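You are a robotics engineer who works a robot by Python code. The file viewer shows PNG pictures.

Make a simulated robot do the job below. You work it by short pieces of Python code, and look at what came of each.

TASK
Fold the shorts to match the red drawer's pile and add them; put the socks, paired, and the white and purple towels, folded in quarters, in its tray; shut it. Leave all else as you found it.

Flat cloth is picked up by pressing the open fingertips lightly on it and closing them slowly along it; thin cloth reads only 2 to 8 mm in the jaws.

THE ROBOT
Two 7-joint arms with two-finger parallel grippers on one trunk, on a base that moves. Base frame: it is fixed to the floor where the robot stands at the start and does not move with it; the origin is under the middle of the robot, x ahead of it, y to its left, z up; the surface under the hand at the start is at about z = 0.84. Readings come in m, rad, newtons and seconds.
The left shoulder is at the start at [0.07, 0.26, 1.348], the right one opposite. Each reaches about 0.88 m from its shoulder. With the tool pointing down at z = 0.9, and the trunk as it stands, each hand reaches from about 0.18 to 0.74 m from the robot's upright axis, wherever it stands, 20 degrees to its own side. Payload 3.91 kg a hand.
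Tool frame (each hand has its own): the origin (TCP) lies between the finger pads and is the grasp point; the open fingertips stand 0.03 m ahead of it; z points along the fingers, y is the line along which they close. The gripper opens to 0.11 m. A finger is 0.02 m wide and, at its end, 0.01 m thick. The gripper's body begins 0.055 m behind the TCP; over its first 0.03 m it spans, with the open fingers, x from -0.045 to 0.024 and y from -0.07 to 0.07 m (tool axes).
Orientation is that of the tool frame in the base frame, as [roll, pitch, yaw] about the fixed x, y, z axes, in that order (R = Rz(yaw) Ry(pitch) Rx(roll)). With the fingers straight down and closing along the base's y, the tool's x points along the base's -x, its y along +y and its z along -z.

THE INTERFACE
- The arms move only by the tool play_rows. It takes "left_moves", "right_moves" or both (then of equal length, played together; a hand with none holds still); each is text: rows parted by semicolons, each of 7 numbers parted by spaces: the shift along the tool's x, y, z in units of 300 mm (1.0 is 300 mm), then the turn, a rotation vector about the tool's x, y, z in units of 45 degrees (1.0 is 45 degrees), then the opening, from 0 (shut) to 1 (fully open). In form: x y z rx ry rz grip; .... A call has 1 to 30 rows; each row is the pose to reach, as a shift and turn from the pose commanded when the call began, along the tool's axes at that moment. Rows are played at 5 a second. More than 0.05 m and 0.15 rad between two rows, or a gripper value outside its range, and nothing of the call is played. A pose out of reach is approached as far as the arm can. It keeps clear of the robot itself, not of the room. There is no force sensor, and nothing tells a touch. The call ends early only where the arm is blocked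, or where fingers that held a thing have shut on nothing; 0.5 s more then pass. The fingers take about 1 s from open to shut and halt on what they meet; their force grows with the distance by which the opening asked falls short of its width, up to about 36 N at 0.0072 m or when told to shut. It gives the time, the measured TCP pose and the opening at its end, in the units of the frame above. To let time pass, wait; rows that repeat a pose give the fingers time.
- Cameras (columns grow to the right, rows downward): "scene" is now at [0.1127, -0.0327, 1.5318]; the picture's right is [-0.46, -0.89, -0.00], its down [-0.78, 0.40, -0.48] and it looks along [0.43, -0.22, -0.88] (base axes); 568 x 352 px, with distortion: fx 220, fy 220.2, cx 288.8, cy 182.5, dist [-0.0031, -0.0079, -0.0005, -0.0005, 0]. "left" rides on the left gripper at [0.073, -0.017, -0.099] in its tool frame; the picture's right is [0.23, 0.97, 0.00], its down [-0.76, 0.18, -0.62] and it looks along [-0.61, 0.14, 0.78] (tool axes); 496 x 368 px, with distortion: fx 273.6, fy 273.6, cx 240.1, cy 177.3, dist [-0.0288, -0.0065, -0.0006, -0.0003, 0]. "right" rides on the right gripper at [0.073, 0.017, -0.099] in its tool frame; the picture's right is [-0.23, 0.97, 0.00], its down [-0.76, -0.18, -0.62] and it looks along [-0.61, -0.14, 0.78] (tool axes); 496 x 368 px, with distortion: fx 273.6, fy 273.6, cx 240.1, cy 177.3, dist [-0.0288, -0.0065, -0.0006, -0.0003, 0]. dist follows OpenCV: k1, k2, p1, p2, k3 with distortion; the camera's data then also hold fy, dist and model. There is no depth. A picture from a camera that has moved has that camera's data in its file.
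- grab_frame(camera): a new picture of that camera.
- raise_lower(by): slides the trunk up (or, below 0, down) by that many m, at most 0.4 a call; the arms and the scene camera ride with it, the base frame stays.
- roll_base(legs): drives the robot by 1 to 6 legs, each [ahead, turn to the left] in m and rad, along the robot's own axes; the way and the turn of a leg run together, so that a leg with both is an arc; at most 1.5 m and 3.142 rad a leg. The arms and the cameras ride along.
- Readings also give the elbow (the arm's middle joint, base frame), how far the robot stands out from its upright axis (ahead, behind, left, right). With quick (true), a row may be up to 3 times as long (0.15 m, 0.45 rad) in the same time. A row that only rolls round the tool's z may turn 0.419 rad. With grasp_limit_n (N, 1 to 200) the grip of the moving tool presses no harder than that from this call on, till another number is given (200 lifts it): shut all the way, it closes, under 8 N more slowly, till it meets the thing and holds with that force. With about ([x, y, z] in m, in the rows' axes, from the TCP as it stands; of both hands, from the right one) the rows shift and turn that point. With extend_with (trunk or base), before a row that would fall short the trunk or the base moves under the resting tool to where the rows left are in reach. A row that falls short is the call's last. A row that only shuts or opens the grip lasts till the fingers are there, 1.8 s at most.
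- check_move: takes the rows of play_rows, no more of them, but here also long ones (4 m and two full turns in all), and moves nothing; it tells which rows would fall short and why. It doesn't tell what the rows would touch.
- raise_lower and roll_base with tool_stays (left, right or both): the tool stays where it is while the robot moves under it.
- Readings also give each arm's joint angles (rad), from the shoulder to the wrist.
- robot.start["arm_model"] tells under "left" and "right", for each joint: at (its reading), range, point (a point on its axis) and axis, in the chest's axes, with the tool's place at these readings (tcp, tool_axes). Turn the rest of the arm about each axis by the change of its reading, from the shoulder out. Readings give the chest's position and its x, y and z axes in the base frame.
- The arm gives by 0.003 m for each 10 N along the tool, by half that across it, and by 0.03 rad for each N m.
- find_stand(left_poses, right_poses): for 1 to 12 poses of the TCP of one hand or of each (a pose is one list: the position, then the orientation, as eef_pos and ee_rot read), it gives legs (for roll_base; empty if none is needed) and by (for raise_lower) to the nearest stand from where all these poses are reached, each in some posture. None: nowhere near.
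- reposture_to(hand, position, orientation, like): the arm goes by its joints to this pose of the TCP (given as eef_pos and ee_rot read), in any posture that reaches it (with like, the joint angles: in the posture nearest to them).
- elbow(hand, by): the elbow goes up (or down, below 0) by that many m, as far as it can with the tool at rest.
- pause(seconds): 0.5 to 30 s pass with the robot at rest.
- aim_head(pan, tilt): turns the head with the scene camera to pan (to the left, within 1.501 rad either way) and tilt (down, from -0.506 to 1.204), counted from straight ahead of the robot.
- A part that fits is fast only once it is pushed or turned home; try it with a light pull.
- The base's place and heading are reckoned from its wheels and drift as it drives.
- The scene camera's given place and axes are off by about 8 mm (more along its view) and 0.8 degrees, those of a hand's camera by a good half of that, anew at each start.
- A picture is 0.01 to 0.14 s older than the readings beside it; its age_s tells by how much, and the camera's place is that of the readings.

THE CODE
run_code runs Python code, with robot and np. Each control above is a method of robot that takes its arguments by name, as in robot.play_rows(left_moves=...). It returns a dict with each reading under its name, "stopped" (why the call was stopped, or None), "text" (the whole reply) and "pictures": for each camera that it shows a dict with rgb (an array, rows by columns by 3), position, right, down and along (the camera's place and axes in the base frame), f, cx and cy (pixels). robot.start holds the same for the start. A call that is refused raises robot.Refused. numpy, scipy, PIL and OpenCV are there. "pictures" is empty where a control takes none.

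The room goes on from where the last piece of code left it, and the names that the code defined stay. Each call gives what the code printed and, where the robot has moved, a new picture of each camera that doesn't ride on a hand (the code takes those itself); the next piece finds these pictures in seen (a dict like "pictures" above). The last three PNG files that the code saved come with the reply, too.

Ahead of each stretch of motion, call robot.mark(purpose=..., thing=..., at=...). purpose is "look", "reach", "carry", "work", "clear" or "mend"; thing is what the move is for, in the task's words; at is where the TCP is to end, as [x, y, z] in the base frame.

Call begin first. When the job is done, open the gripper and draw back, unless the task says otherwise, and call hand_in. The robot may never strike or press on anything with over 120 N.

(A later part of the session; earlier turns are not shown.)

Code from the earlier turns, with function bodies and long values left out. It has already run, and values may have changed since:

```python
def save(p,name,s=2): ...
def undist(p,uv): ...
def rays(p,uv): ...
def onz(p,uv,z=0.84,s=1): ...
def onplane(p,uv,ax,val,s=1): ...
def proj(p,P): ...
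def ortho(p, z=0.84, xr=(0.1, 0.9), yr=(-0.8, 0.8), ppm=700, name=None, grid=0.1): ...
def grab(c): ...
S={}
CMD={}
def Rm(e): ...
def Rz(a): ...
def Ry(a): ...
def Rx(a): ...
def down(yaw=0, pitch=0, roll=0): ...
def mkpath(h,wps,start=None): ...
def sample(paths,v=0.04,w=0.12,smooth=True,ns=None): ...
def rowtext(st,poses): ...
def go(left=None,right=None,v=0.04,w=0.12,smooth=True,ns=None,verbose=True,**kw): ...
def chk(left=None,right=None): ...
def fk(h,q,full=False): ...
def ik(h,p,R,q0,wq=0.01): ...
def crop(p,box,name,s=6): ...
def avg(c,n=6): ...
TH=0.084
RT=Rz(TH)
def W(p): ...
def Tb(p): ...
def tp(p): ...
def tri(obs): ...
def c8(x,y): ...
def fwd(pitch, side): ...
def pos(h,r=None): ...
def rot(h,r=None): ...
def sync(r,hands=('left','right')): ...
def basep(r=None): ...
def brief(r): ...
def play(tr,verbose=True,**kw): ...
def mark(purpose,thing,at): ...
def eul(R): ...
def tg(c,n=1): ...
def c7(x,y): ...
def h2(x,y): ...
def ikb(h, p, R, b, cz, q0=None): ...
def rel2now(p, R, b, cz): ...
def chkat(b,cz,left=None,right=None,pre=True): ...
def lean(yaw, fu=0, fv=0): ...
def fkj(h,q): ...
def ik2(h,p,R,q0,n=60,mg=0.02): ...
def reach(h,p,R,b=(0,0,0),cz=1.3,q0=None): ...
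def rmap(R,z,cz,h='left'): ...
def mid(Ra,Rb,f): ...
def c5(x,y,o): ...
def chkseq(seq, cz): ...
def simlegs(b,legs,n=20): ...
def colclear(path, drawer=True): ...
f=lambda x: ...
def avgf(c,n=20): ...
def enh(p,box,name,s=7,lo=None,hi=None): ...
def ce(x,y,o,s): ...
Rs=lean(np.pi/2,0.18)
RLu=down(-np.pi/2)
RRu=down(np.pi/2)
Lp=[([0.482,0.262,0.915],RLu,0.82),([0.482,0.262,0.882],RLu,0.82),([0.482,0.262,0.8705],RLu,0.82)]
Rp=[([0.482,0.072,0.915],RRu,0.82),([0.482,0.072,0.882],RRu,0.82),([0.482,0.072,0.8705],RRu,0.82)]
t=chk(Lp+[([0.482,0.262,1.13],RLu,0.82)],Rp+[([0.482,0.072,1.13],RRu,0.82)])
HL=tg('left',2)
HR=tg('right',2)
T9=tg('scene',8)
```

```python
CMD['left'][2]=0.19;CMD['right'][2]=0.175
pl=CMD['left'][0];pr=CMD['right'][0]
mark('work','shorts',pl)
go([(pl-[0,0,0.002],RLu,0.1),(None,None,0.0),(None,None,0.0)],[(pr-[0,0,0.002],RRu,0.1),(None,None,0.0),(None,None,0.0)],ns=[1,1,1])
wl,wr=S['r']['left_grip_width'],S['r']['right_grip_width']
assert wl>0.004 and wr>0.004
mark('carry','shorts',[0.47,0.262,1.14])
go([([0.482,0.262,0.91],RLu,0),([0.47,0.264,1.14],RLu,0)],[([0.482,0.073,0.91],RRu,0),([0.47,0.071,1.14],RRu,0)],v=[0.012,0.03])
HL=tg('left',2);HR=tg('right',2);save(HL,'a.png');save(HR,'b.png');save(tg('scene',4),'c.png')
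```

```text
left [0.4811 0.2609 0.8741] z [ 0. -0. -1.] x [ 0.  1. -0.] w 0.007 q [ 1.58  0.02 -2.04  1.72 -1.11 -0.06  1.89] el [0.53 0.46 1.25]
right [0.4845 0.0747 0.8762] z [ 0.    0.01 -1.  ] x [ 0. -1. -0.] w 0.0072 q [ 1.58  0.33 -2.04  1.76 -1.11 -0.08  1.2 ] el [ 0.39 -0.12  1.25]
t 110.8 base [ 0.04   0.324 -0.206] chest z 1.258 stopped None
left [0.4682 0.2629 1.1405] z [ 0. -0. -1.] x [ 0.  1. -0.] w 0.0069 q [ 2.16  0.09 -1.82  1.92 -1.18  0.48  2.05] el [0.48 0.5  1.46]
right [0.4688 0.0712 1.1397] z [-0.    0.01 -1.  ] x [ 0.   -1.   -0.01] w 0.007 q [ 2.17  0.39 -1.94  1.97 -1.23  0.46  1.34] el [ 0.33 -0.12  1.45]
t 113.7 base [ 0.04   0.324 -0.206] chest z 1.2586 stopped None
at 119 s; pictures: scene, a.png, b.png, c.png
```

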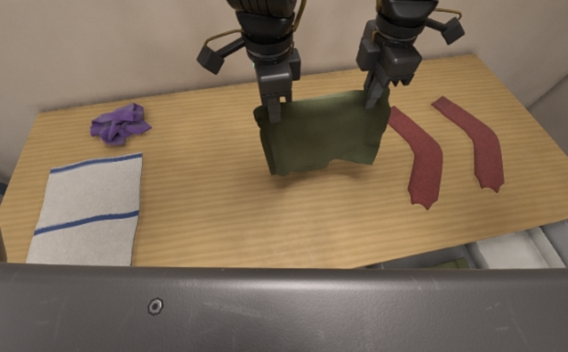

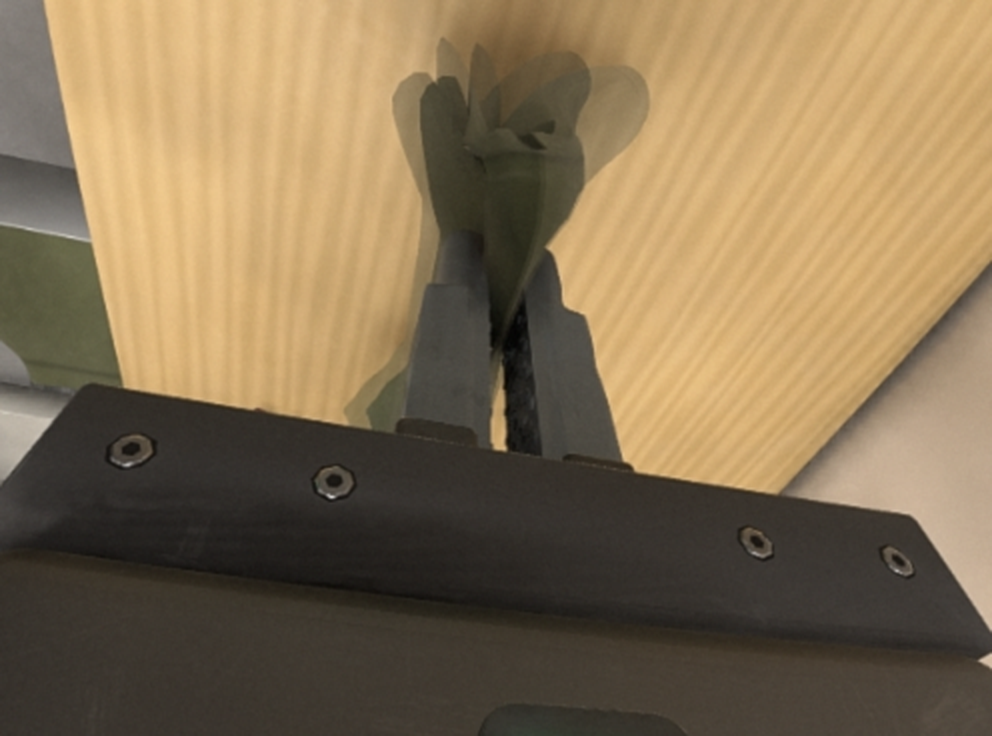

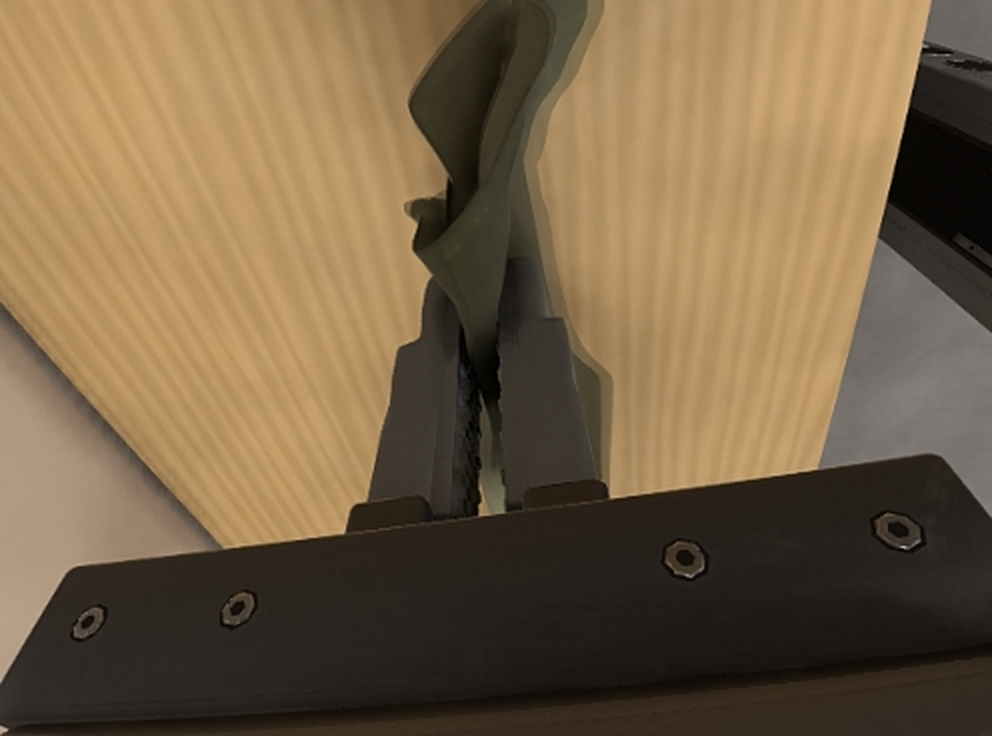

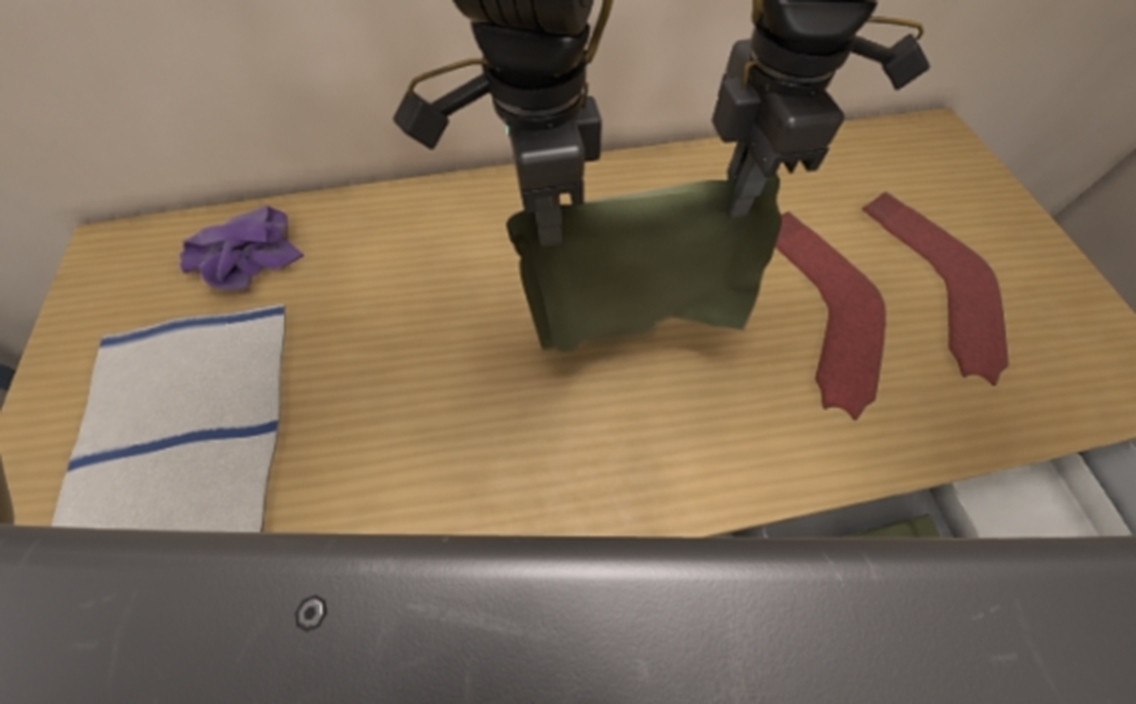

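```python
legs=[[-0.05,-0.3],[0.0,-0.98]];print(simlegs(basep(),legs)[-1],colclear(simlegs(basep(),legs)))
mark('carry','shorts',[0.1,-0.1,1.14])
r=robot.roll_base(legs=legs);sync(r);brief(r)
T10=tg('scene',6);save(T10,'c.png');ortho(T10,z=0.69,xr=(-0.3,0.3),yr=(-0.7,0.15),ppm=1200,name='o1.png',grid=0.05)
HL=tg('left',1);save(HL,'a.png');HR=tg('right',1)
```

```text
[-0.00648349  0.3411295  -1.486     ] [0.183 0.097 0.395]
left [ 0.0481 -0.0903  1.139 ] z [ 0. -0. -1.] x [0.96 0.26 0.  ] w 0.0067 q [ 2.15  0.09 -1.82  1.92 -1.18  0.48  2.05] el [ 0.28 -0.03  1.46]
right [-0.1374 -0.1416  1.1382] z [-0.    0.01 -1.  ] x [-0.97 -0.26  0.  ] w 0.007 q [ 2.17  0.38 -1.94  1.96 -1.23  0.46  1.35] el [-0.36 -0.05  1.45]
t 122.8 base [-0.006  0.342 -1.517] chest z 1.2584 stopped None
at 125 s; pictures: scene, c.png, o1.png, a.png
```

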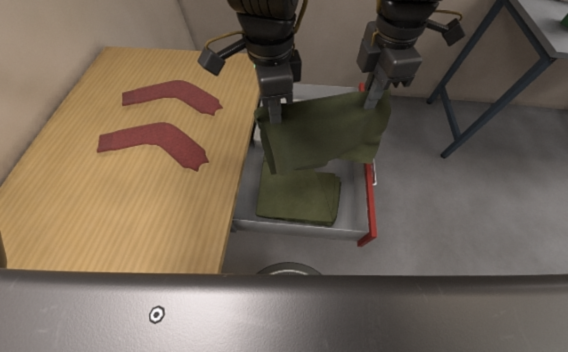

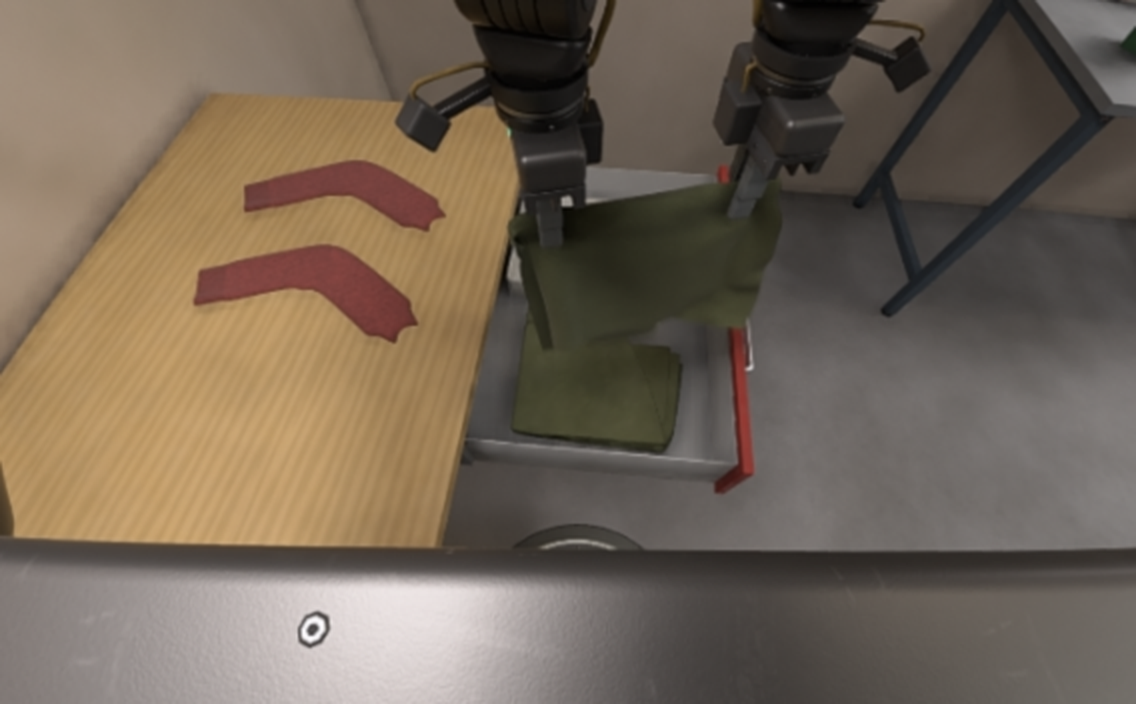

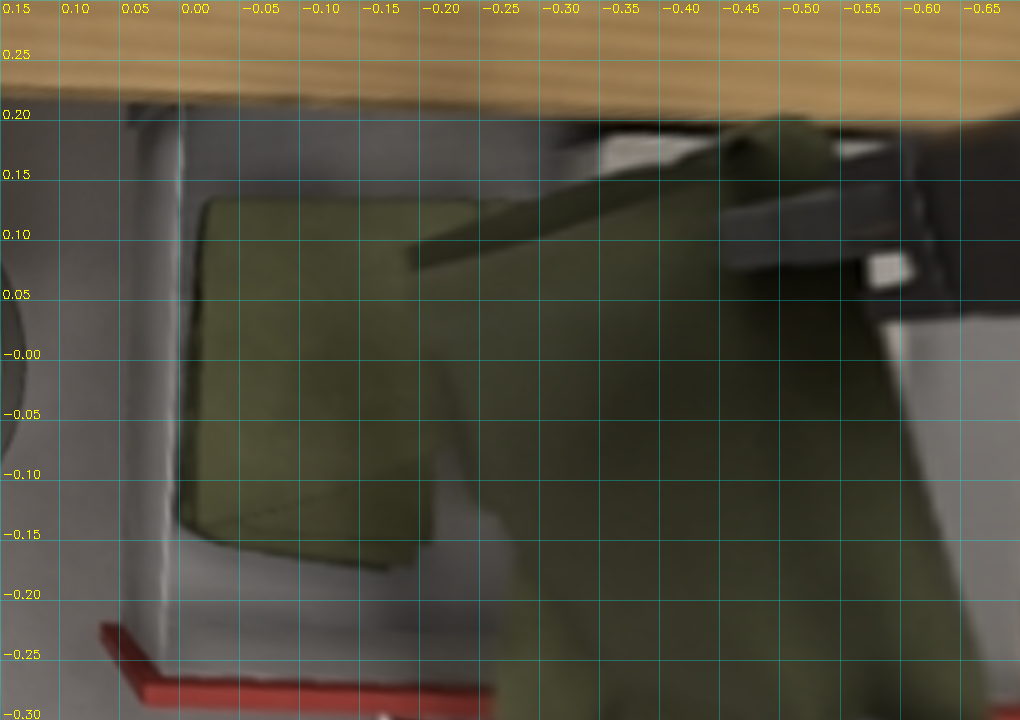

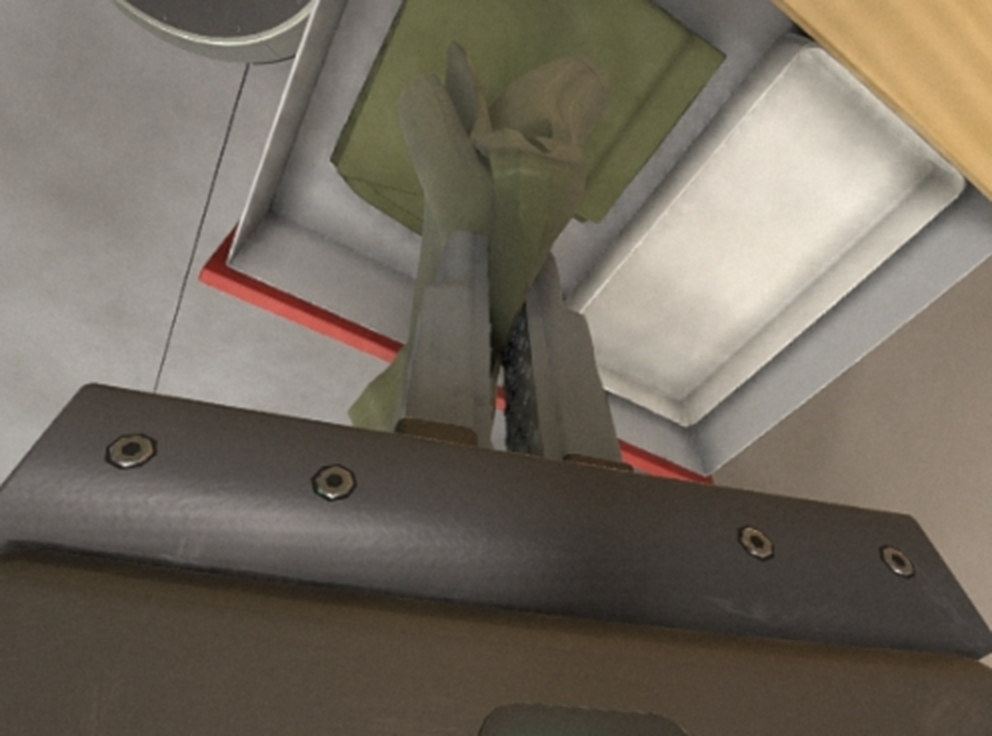

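```python
e=onz(T10,[(443,545),(470,412),(500,283),(518,195)],0.84,2);print(e)
print('back right corner',onz(T10,[(211,94)],0.84,2))
print('wall corner',tri([(HL,h2(228,264)),(T10,h2(738,463))]))
print('front outer corner',tri([(HL,h2(199,276)),(T10,h2(753,473))]))
print('pile near corner',tri([(HL,h2(331,160)),(T10,h2(662,447))]))
print('right wall corner',tri([(HL,h2(709,473)),(T10,h2(718,177))]))
print('pile far waist corner',onz(HL,[(726,56)],0.688,2),'pile back fold corner',onz(T10,[(513,431)],0.685,2))
print('tray rim',onz(HL,[(795,32),(968,185),(690,428),(580,310)],0.715,2))
```

```text
[[ 0.17327671  0.18317157  0.84      ]
 [ 0.1695669   0.00305651  0.84      ]
 [ 0.15843326 -0.23004848  0.84      ]
 [ 0.15319175 -0.43854362  0.84      ]]
back right corner [[ 0.88825425 -0.72073712  0.84      ]]
wall corner (array([-0.23505046,  0.03649295,  0.76715806]), [array([0.3, 1. ]), array([-0.5,  0.4])])
front outer corner (array([-0.24989741,  0.05508413,  0.78336126]), [array([0.4, 1.2]), array([-0.6,  0.5])])
pile near corner (array([-0.13505469, -0.01217946,  0.66645014]), [array([0.3, 1.8]), array([-0.8,  0.5])])
right wall corner (array([-0.27099903, -0.63518495,  0.73722867]), [array([0.3, 0.3]), array([-0.1,  0.3])])
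pile far waist corner [[ 0.13894185 -0.29351651  0.688     ]] pile back fold corner [[ 0.13060222 -0.02248533  0.685     ]]
tray rim [[ 0.1807606  -0.32006477  0.715     ]
 [ 0.17404731 -0.58033767  0.715     ]
 [-0.22746945 -0.567543    0.715     ]
 [-0.13951532 -0.3217408   0.715     ]]
at 125 s; pictures: none, as the robot has not moved
```

```python
O=np.zeros(3)
def W(p): return RT@np.array(p,float)+O
def Tb(p): return (RT.T@(np.array(p,float)-O).T).T
def tp(p):
    q=dict(p)
    for k in ('right','down','along'): q[k]=RT.T@np.array(p[k])
    q['position']=Tb(p['position'])
    return q
def rereg(p_meas,p_true,dth):
    """the bench point now measured at p_meas is truly p_true; bench axes are turned by dth from the present ones"""
    global RT,TH,O
    pw=W([*p_meas[:2],0]);old=(RT.copy(),O.copy())
    cw={h:(W(CMD[h][0]),RT@CMD[h][1]) for h in CMD}
    TH+=dth;RT=Rz(TH);O=pw-RT@np.array([*p_true[:2],0])
    for h in CMD: CMD[h][0]=Tb(cw[h][0]);CMD[h][1]=RT.T@cw[h][1]
    def conv(p):
        q=dict(p)
        for k in ('right','down','along'): q[k]=RT.T@old[0]@np.array(p[k])
        q['position']=Tb(old[0]@np.array(p['position'])+old[1]);return q
    return conv
print('edge by left cam',onz(HL,[(775,0),(992,200)],0.84,2))
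conv=rereg([0.169,0.0],[0.195,0.0],-0.031)
T10=conv(T10);HL=conv(HL);HR=conv(HR)
print(basep(),CMD['left'][0],CMD['right'][0])
print('edge by left cam',onz(HL,[(775,0),(992,200)],0.84,2))
print('front outer corner',onz(HL,[(199,276)],0.806,2),onz(T10,[(753,473)],0.806,2))
ortho(HL,z=0.688,xr=(-0.3,0.3),yr=(-0.7,0.15),ppm=1200,name='a.png',grid=0.05)
ortho(HR,z=0.688,xr=(-0.3,0.3),yr=(-0.7,0.15),ppm=1200,name='b.png',grid=0.05)
ortho(T10,z=0.688,xr=(-0.3,0.3),yr=(-0.7,0.15),ppm=1200,name='c.png',grid=0.05)
```

```text
edge by left cam [[ 0.17105263 -0.23159087  0.84      ]
 [ 0.16214633 -0.48317655  0.84      ]]
[ 0.00986212  0.33650091 -1.486     ] [ 0.0769527  -0.09395767  1.139     ] [-0.10682729 -0.15100199  1.1382    ]
edge by left cam [[ 0.20422981 -0.23141598  0.84      ]
 [ 0.2031257  -0.48315683  0.84      ]]
front outer corner [[-0.20484565  0.03835656  0.806     ]] [[-0.21889461  0.04651497  0.806     ]]
at 125 s; pictures: a.png, b.png, c.png
```

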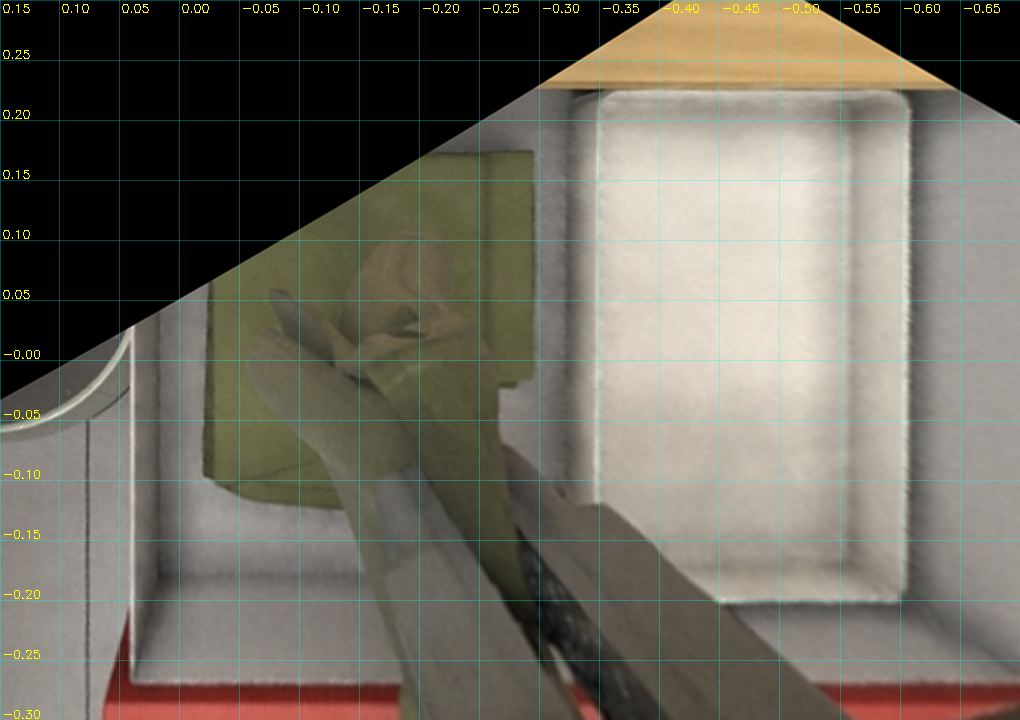

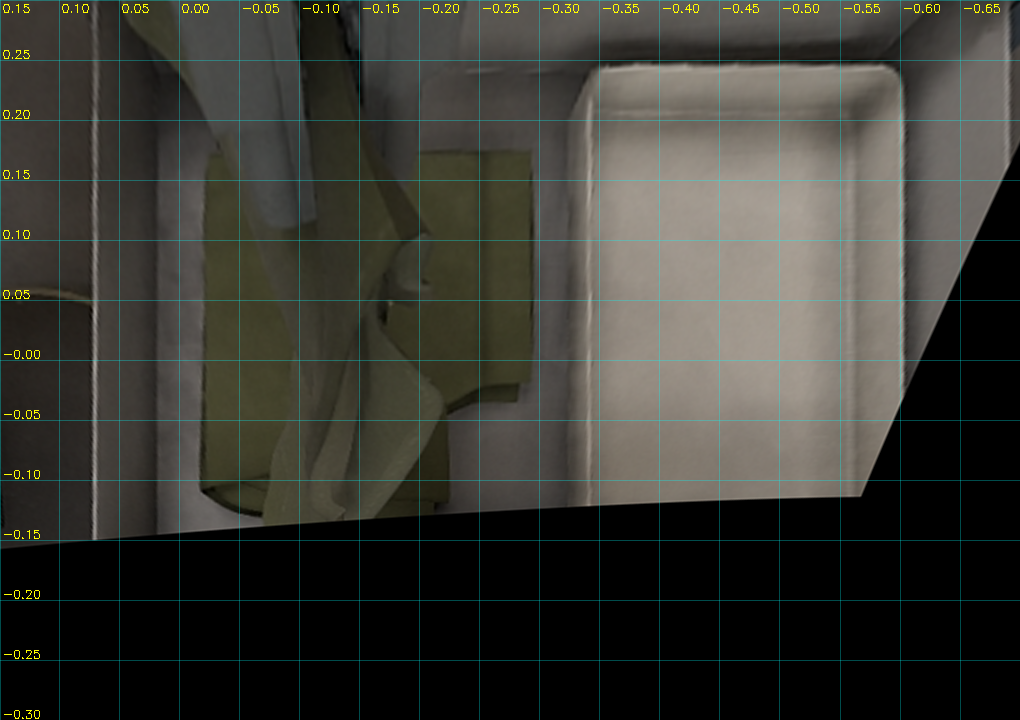

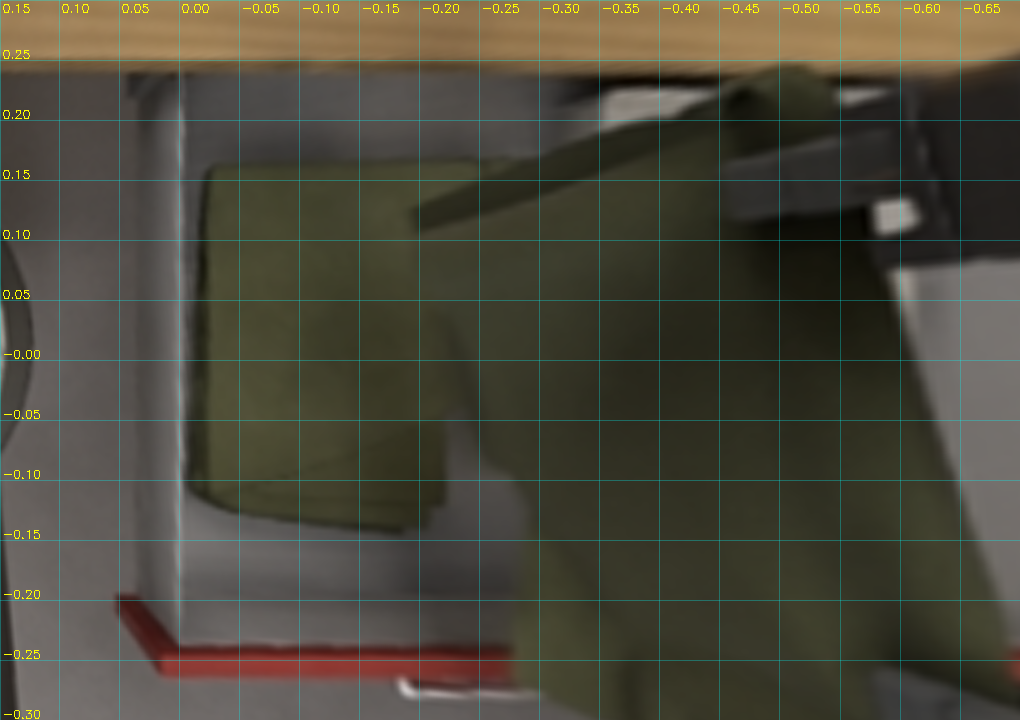

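```python
UL,UR=0.13,-0.061
def both(v,z,fv,ful,fur,g=0): return ([UL,v,z],lean(-np.pi,ful,fv),g),([UR,v,z],lean(0,fur,fv),g)
pre=[both(-0.22,1.09,-0.1,0,0),both(-0.283,0.985,-0.15,0.0,0.0)]
lay=[both(-0.275,0.955,-0.15,0,0),both(-0.25,0.93,-0.17,0.02,0),both(-0.208,0.888,-0.2,0.08,0.03),both(-0.155,0.845,-0.25,0.15,0.08),both(-0.105,0.80,-0.3,0.22,0.1),both(-0.068,0.772,-0.3,0.25,0.12)]
t=chk([a for a,b_ in pre+lay],[b_ for a,b_ in pre+lay])
assert 'every row' in t['text']
mark('carry','shorts',[UL,-0.283,0.985])
go([a for a,b_ in pre],[b_ for a,b_ in pre],v=[0.022,0.015])
HL=tg('left',1);HR=tg('right',1);save(HL,'a.png');save(HR,'b.png');T11=tg('scene',2);save(T11,'c.png')
```

```text
every row is in reach
left [ 0.1292 -0.2826  0.985 ] z [-0.   -0.15 -0.99] x [ 1. -0. -0.] w 0.0067 q [ 1.84  0.   -2.22  1.29 -0.96  0.29  1.25] el [ 0.28 -0.08  1.34]
right [-0.0613 -0.2825  0.9853] z [ 0.   -0.15 -0.99] x [-1. -0. -0.] w 0.007 q [ 1.82  0.17 -2.11  1.44 -1.08  0.16  1.37] el [-0.25 -0.13  1.34]
t 129.1 base [ 0.01   0.337 -1.486] chest z 1.2575 stopped None
at 130 s; pictures: scene, a.png, b.png, c.png
```

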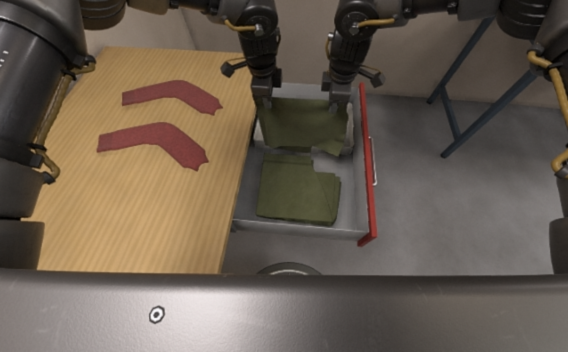

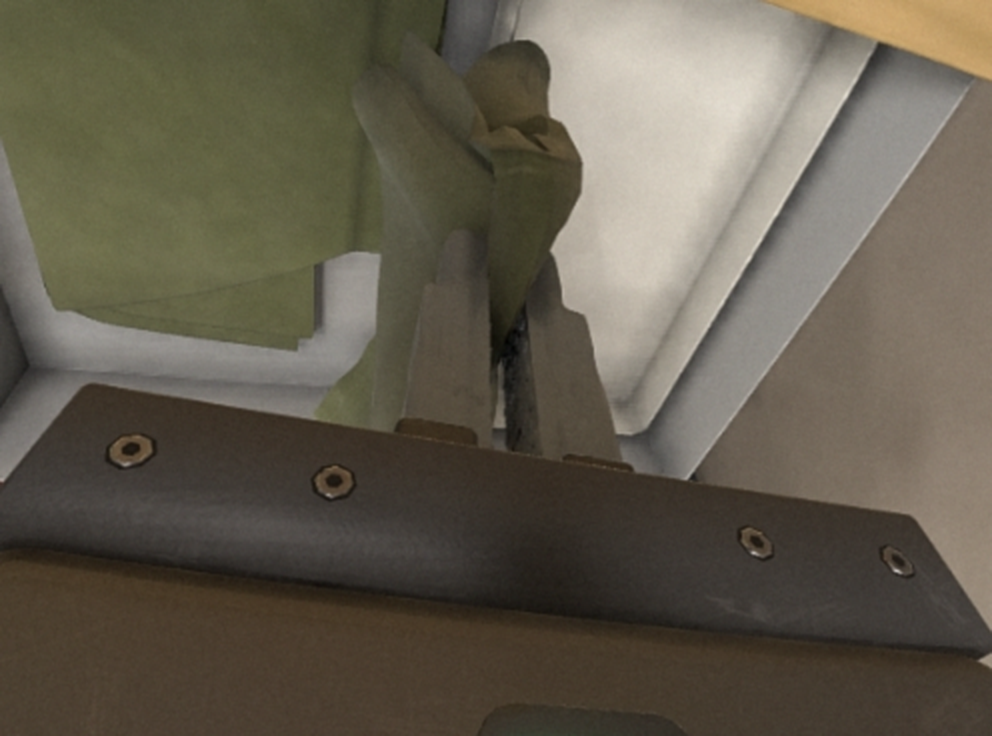

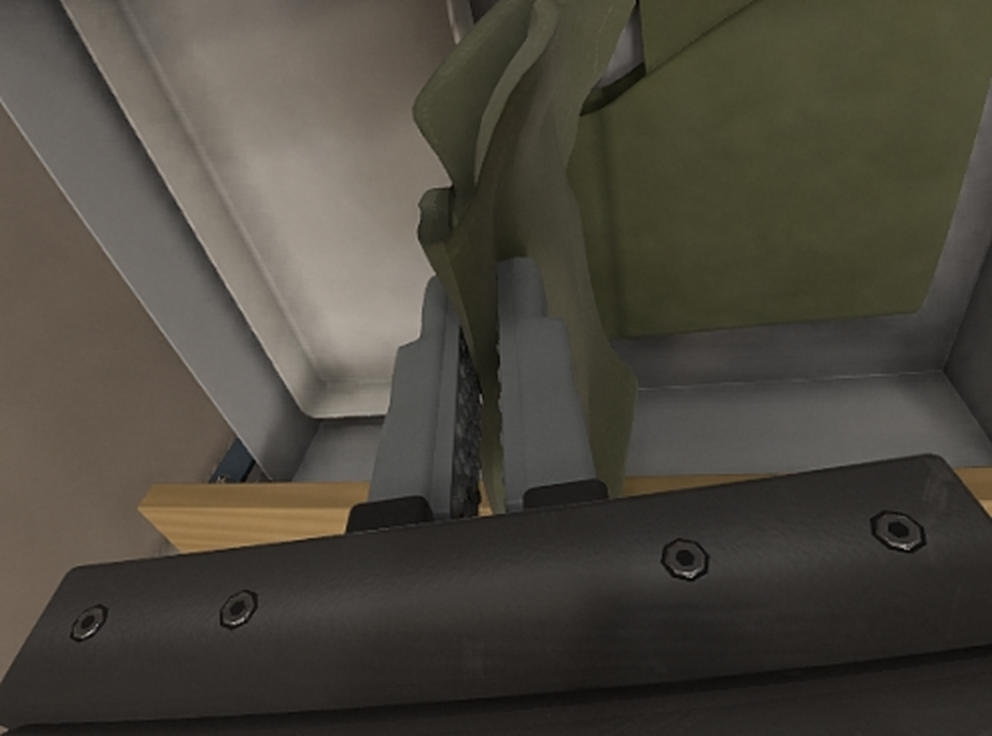

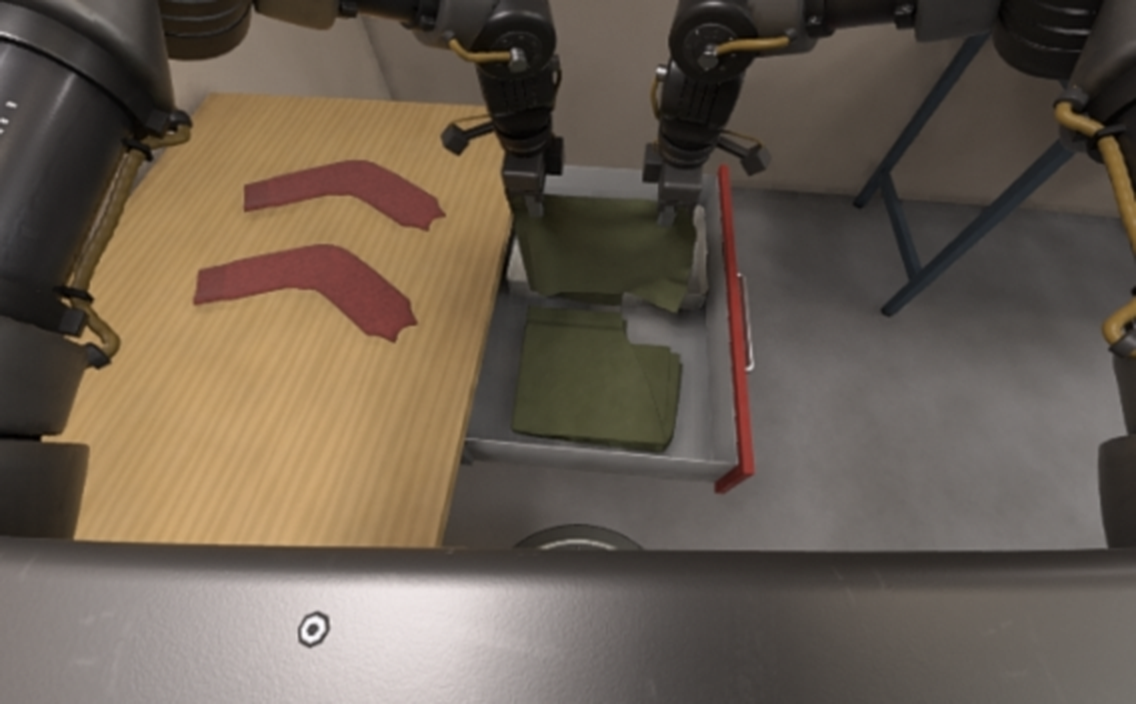

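```python
seg=[both(-0.275,0.955,-0.15,0,0),both(-0.255,0.925,-0.17,0.02,0),both(-0.225,0.888,-0.2,0.06,0.03),both(-0.185,0.87,-0.22,0.1,0.05)]
mark('carry','shorts',[UL,-0.185,0.87])
go([a for a,b_ in seg],[b_ for a,b_ in seg],v=0.014)
HL=tg('left',1);HR=tg('right',1);save(HL,'a.png');save(HR,'b.png');Tf=avgf('scene',8);enh(Tf,(230,90,390,245),'c.png',6,15,150)
```

```text
left [ 0.13   -0.1846  0.8702] z [ 0.1  -0.22 -0.97] x [1.   0.03 0.09] w 0.0067 q [ 1.62  0.04 -2.15  1.62 -1.07 -0.21  1.5 ] el [ 0.29 -0.09  1.26]
right [-0.0598 -0.1849  0.87  ] z [ 0.05 -0.22 -0.97] x [-1.   -0.01 -0.05] w 0.007 q [ 1.63  0.22 -2.16  1.79 -0.96 -0.29  1.62] el [-0.27 -0.14  1.26]
t 133.4 base [ 0.01   0.337 -1.486] chest z 1.256 stopped None
at 134 s; pictures: scene, a.png, b.png, c.png
```

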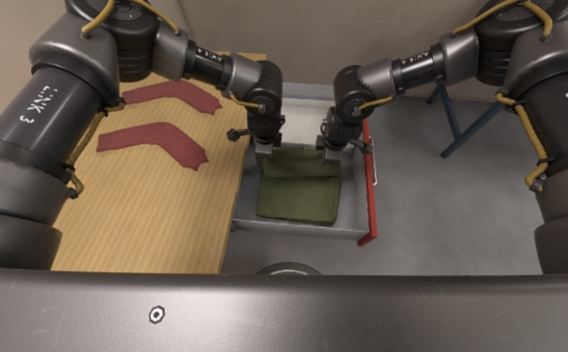

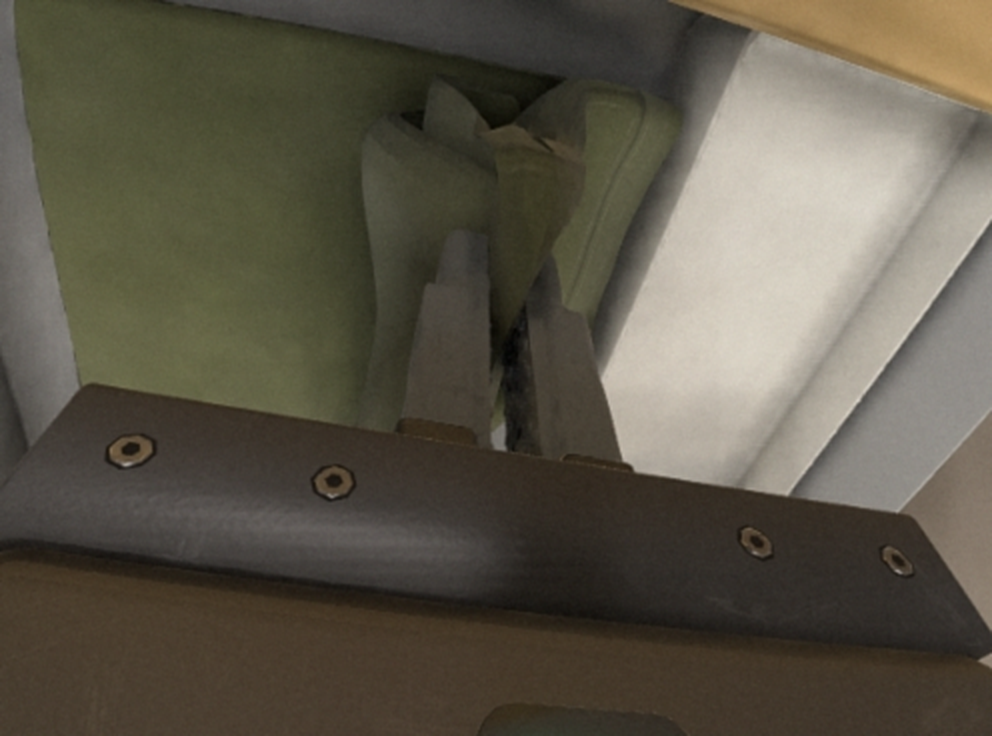

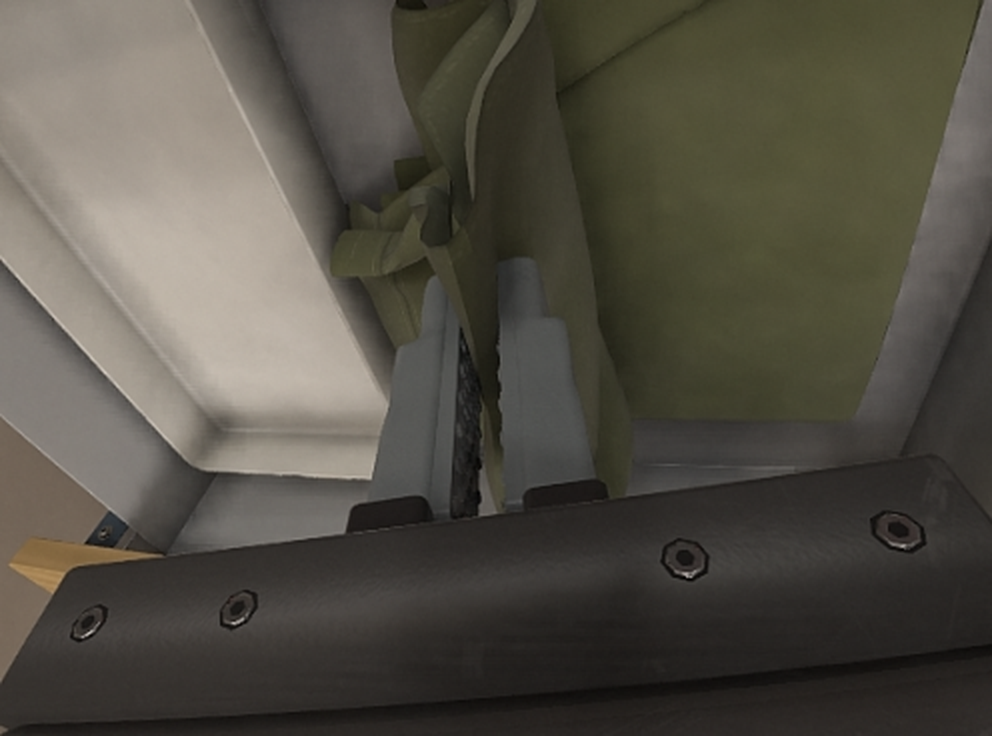

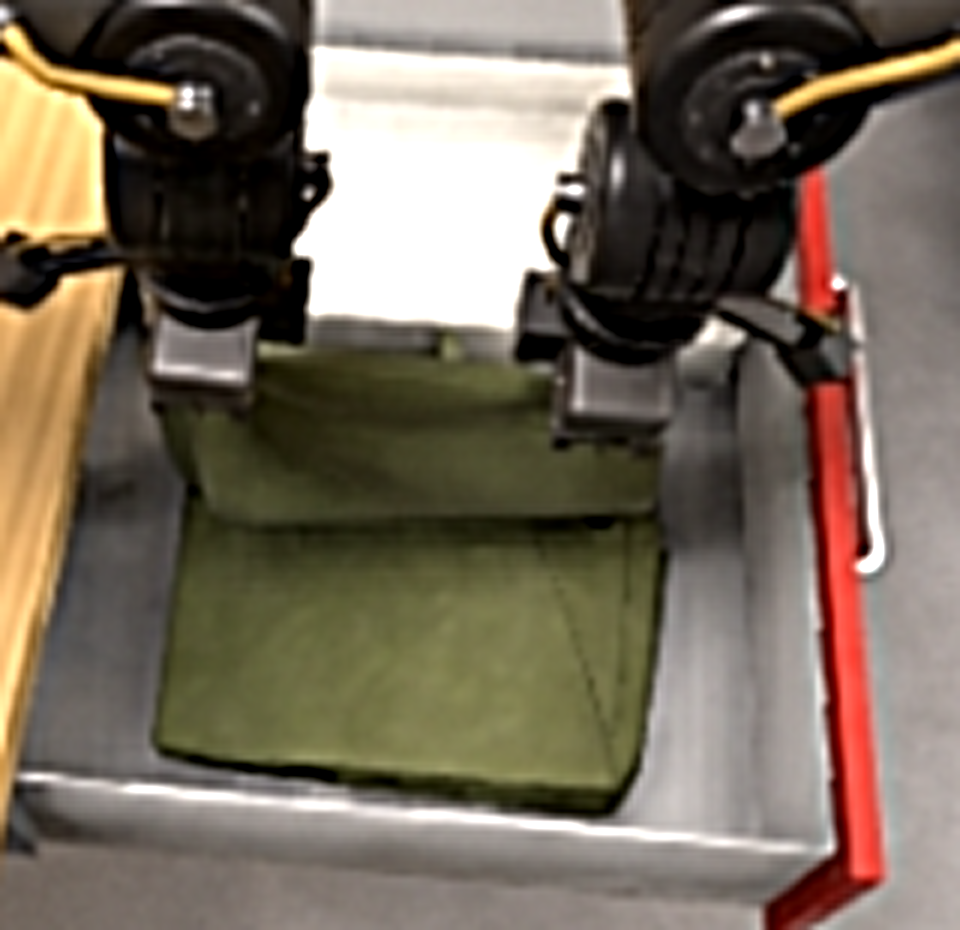

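```python
seg=[both(-0.147,0.842,-0.25,0.16,0.08),both(-0.103,0.802,-0.3,0.22,0.1),both(-0.066,0.774,-0.3,0.25,0.12)]
mark('carry','shorts',[UL,-0.066,0.774])
go([a for a,b_ in seg],[b_ for a,b_ in seg],v=0.014)
HL=tg('left',1);HR=tg('right',1);save(HL,'a.png');save(HR,'b.png');Tf=avgf('scene',8);enh(Tf,(220,110,390,255),'c.png',6,15,150)
```

```text
left [ 0.128  -0.0652  0.7753] z [ 0.24 -0.29 -0.93] x [0.97 0.07 0.23] w 0.0067 q [ 1.38 -0.15 -2.31  1.75 -1.24 -0.52  1.96] el [ 0.23 -0.08  1.17]
right [-0.0607 -0.0654  0.774 ] z [ 0.12 -0.3  -0.95] x [-0.99 -0.03 -0.12] w 0.007 q [ 1.31  0.21 -2.19  1.97 -0.95 -0.81  1.73] el [-0.27 -0.12  1.14]
t 136.8 base [ 0.01   0.337 -1.486] chest z 1.2582 stopped None
at 137 s; pictures: scene, a.png, b.png, c.png
```

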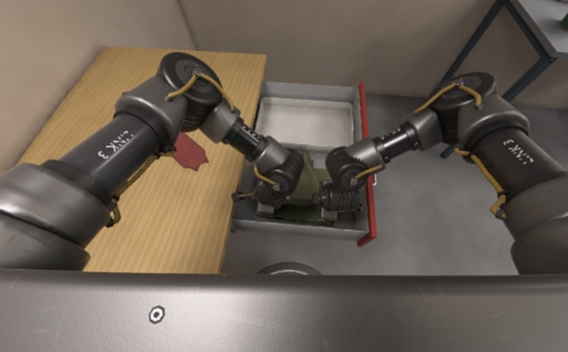

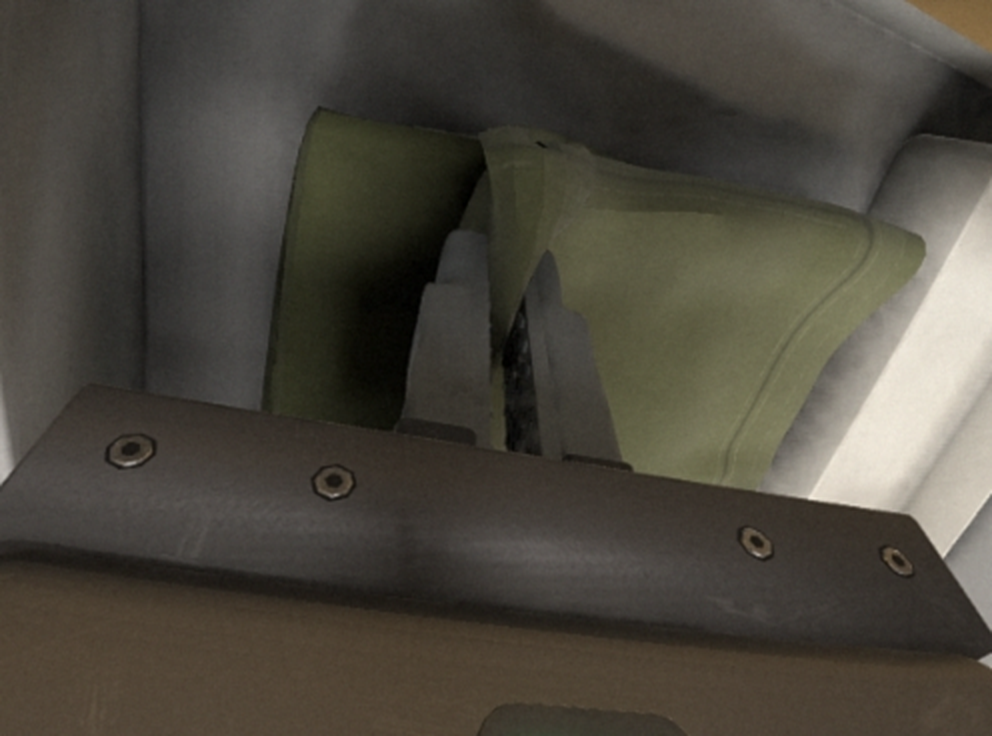

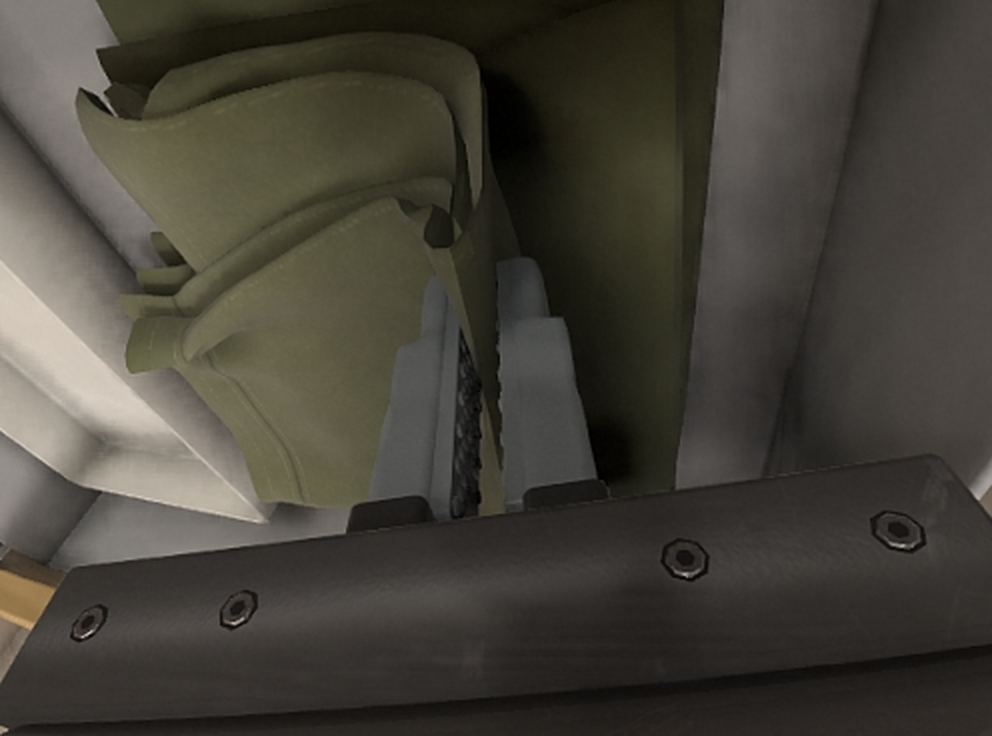

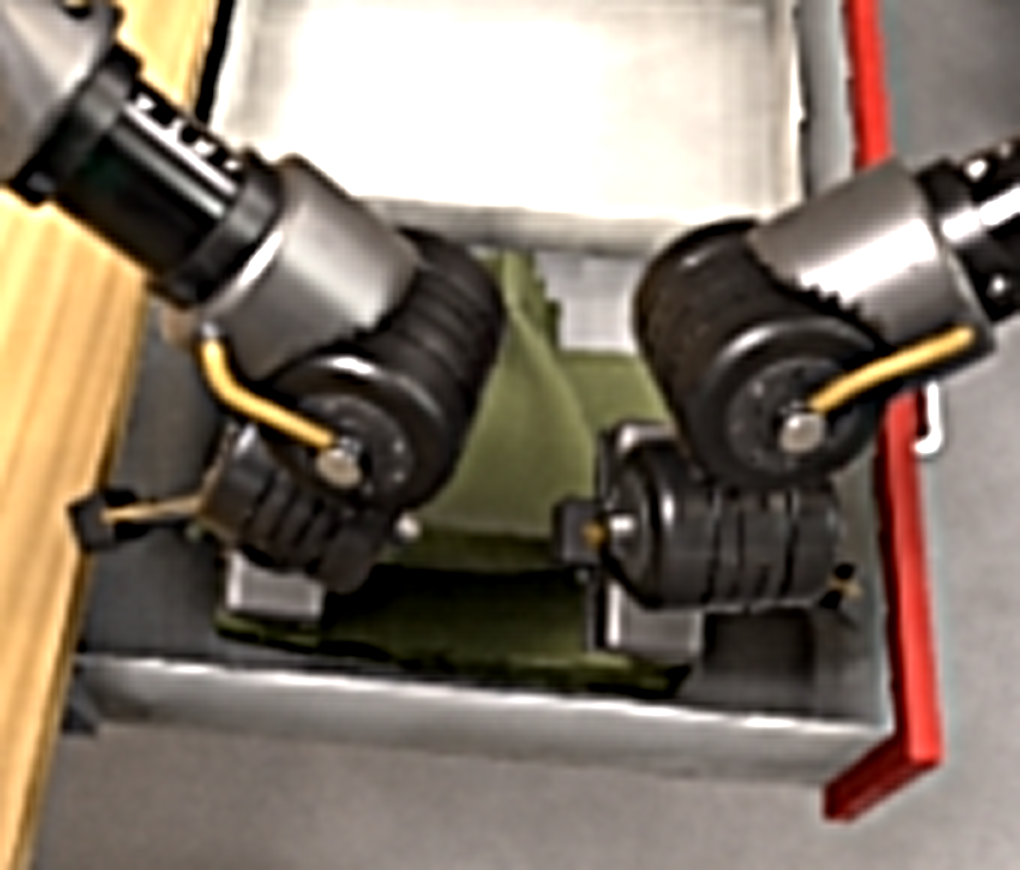

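```python
print(tri([(HL,h2(923,243)),(HR,h2(263,503))]))
for z in (0.70,0.72):
    print(z,onz(HL,[(923,243),(820,380),(765,485)],z,2).round(3).tolist(),onz(HR,[(263,503),(125,362),(120,297),(80,92),(97,50)],z,2).round(3).tolist())
print('pile corner',onz(HL,[(319,108)],0.688,2),tri([(HL,h2(319,108)),(T10,h2(513,431))]))
```

```text
(array([ 0.16891199, -0.30204526,  0.7227321 ]), [array([3.9, 1.4]), array([ 2. , -1.5])])
0.7 [[0.168, -0.336, 0.7], [0.085, -0.311, 0.7], [0.011, -0.312, 0.7]] [[0.232, -0.36, 0.7], [0.047, -0.355, 0.7], [-0.008, -0.305, 0.7], [-0.108, -0.23, 0.7], [-0.12, -0.209, 0.7]]
0.72 [[0.169, -0.3, 0.72], [0.095, -0.278, 0.72], [0.03, -0.279, 0.72]] [[0.183, -0.316, 0.72], [0.022, -0.312, 0.72], [-0.026, -0.268, 0.72], [-0.113, -0.203, 0.72], [-0.123, -0.185, 0.72]]
pile corner [[ 0.1656688  -0.03291695  0.688     ]] (array([ 0.16391063, -0.03642223,  0.64672199]), [array([-0.6, -0.9]), array([ 0.1, -0.1])])
at 137 s; pictures: none, as the robot has not moved
```

```python
seg=[both(-0.06,0.774,-0.28,0.25,0.12,0.0),both(-0.055,0.776,-0.22,0.25,0.12,0.25),both(-0.022,0.78,-0.1,0.25,0.12,0.28),both(-0.02,0.85,-0.05,0.2,0.08,0.3)]
Lp=[a for a,b_ in seg]+[([0.2,-0.06,1.02],lean(-2.8),0.6)];Rp=[b_ for a,b_ in seg]+[([-0.12,-0.06,1.0],lean(0.0),0.6)]
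t=chk(Lp,Rp)
assert 'every row' in t['text']
mark('clear','shorts',[0.2,-0.06,1.02])
go(Lp,Rp,v=[0.01,0.01,0.012,0.03,0.04],ns=[1,3,0,0,0])
HL=tg('left',1);HR=tg('right',1);save(HL,'a.png');save(HR,'b.png');T12=tg('scene',8);ortho(T12,z=0.70,xr=(-0.3,0.3),yr=(-0.7,0.15),ppm=1200,name='c.png',grid=0.05)
```

```text
every row is in reach
left [ 0.1994 -0.0601  1.02  ] z [-0.  0. -1.] x [ 0.94  0.34 -0.  ] w 0.0658 q [ 1.91  0.39 -1.93  2.24 -1.2   0.1   2.06] el [ 0.42 -0.04  1.37]
right [-0.12   -0.0605  0.9998] z [ 0.  0. -1.] x [-1. -0. -0.] w 0.0661 q [ 1.86  0.39 -1.95  2.33 -1.2   0.02  1.98] el [-0.33 -0.11  1.35]
t 140.7 base [ 0.01   0.337 -1.486] chest z 1.2592 stopped None
at 141 s; pictures: scene, a.png, b.png, c.png
```

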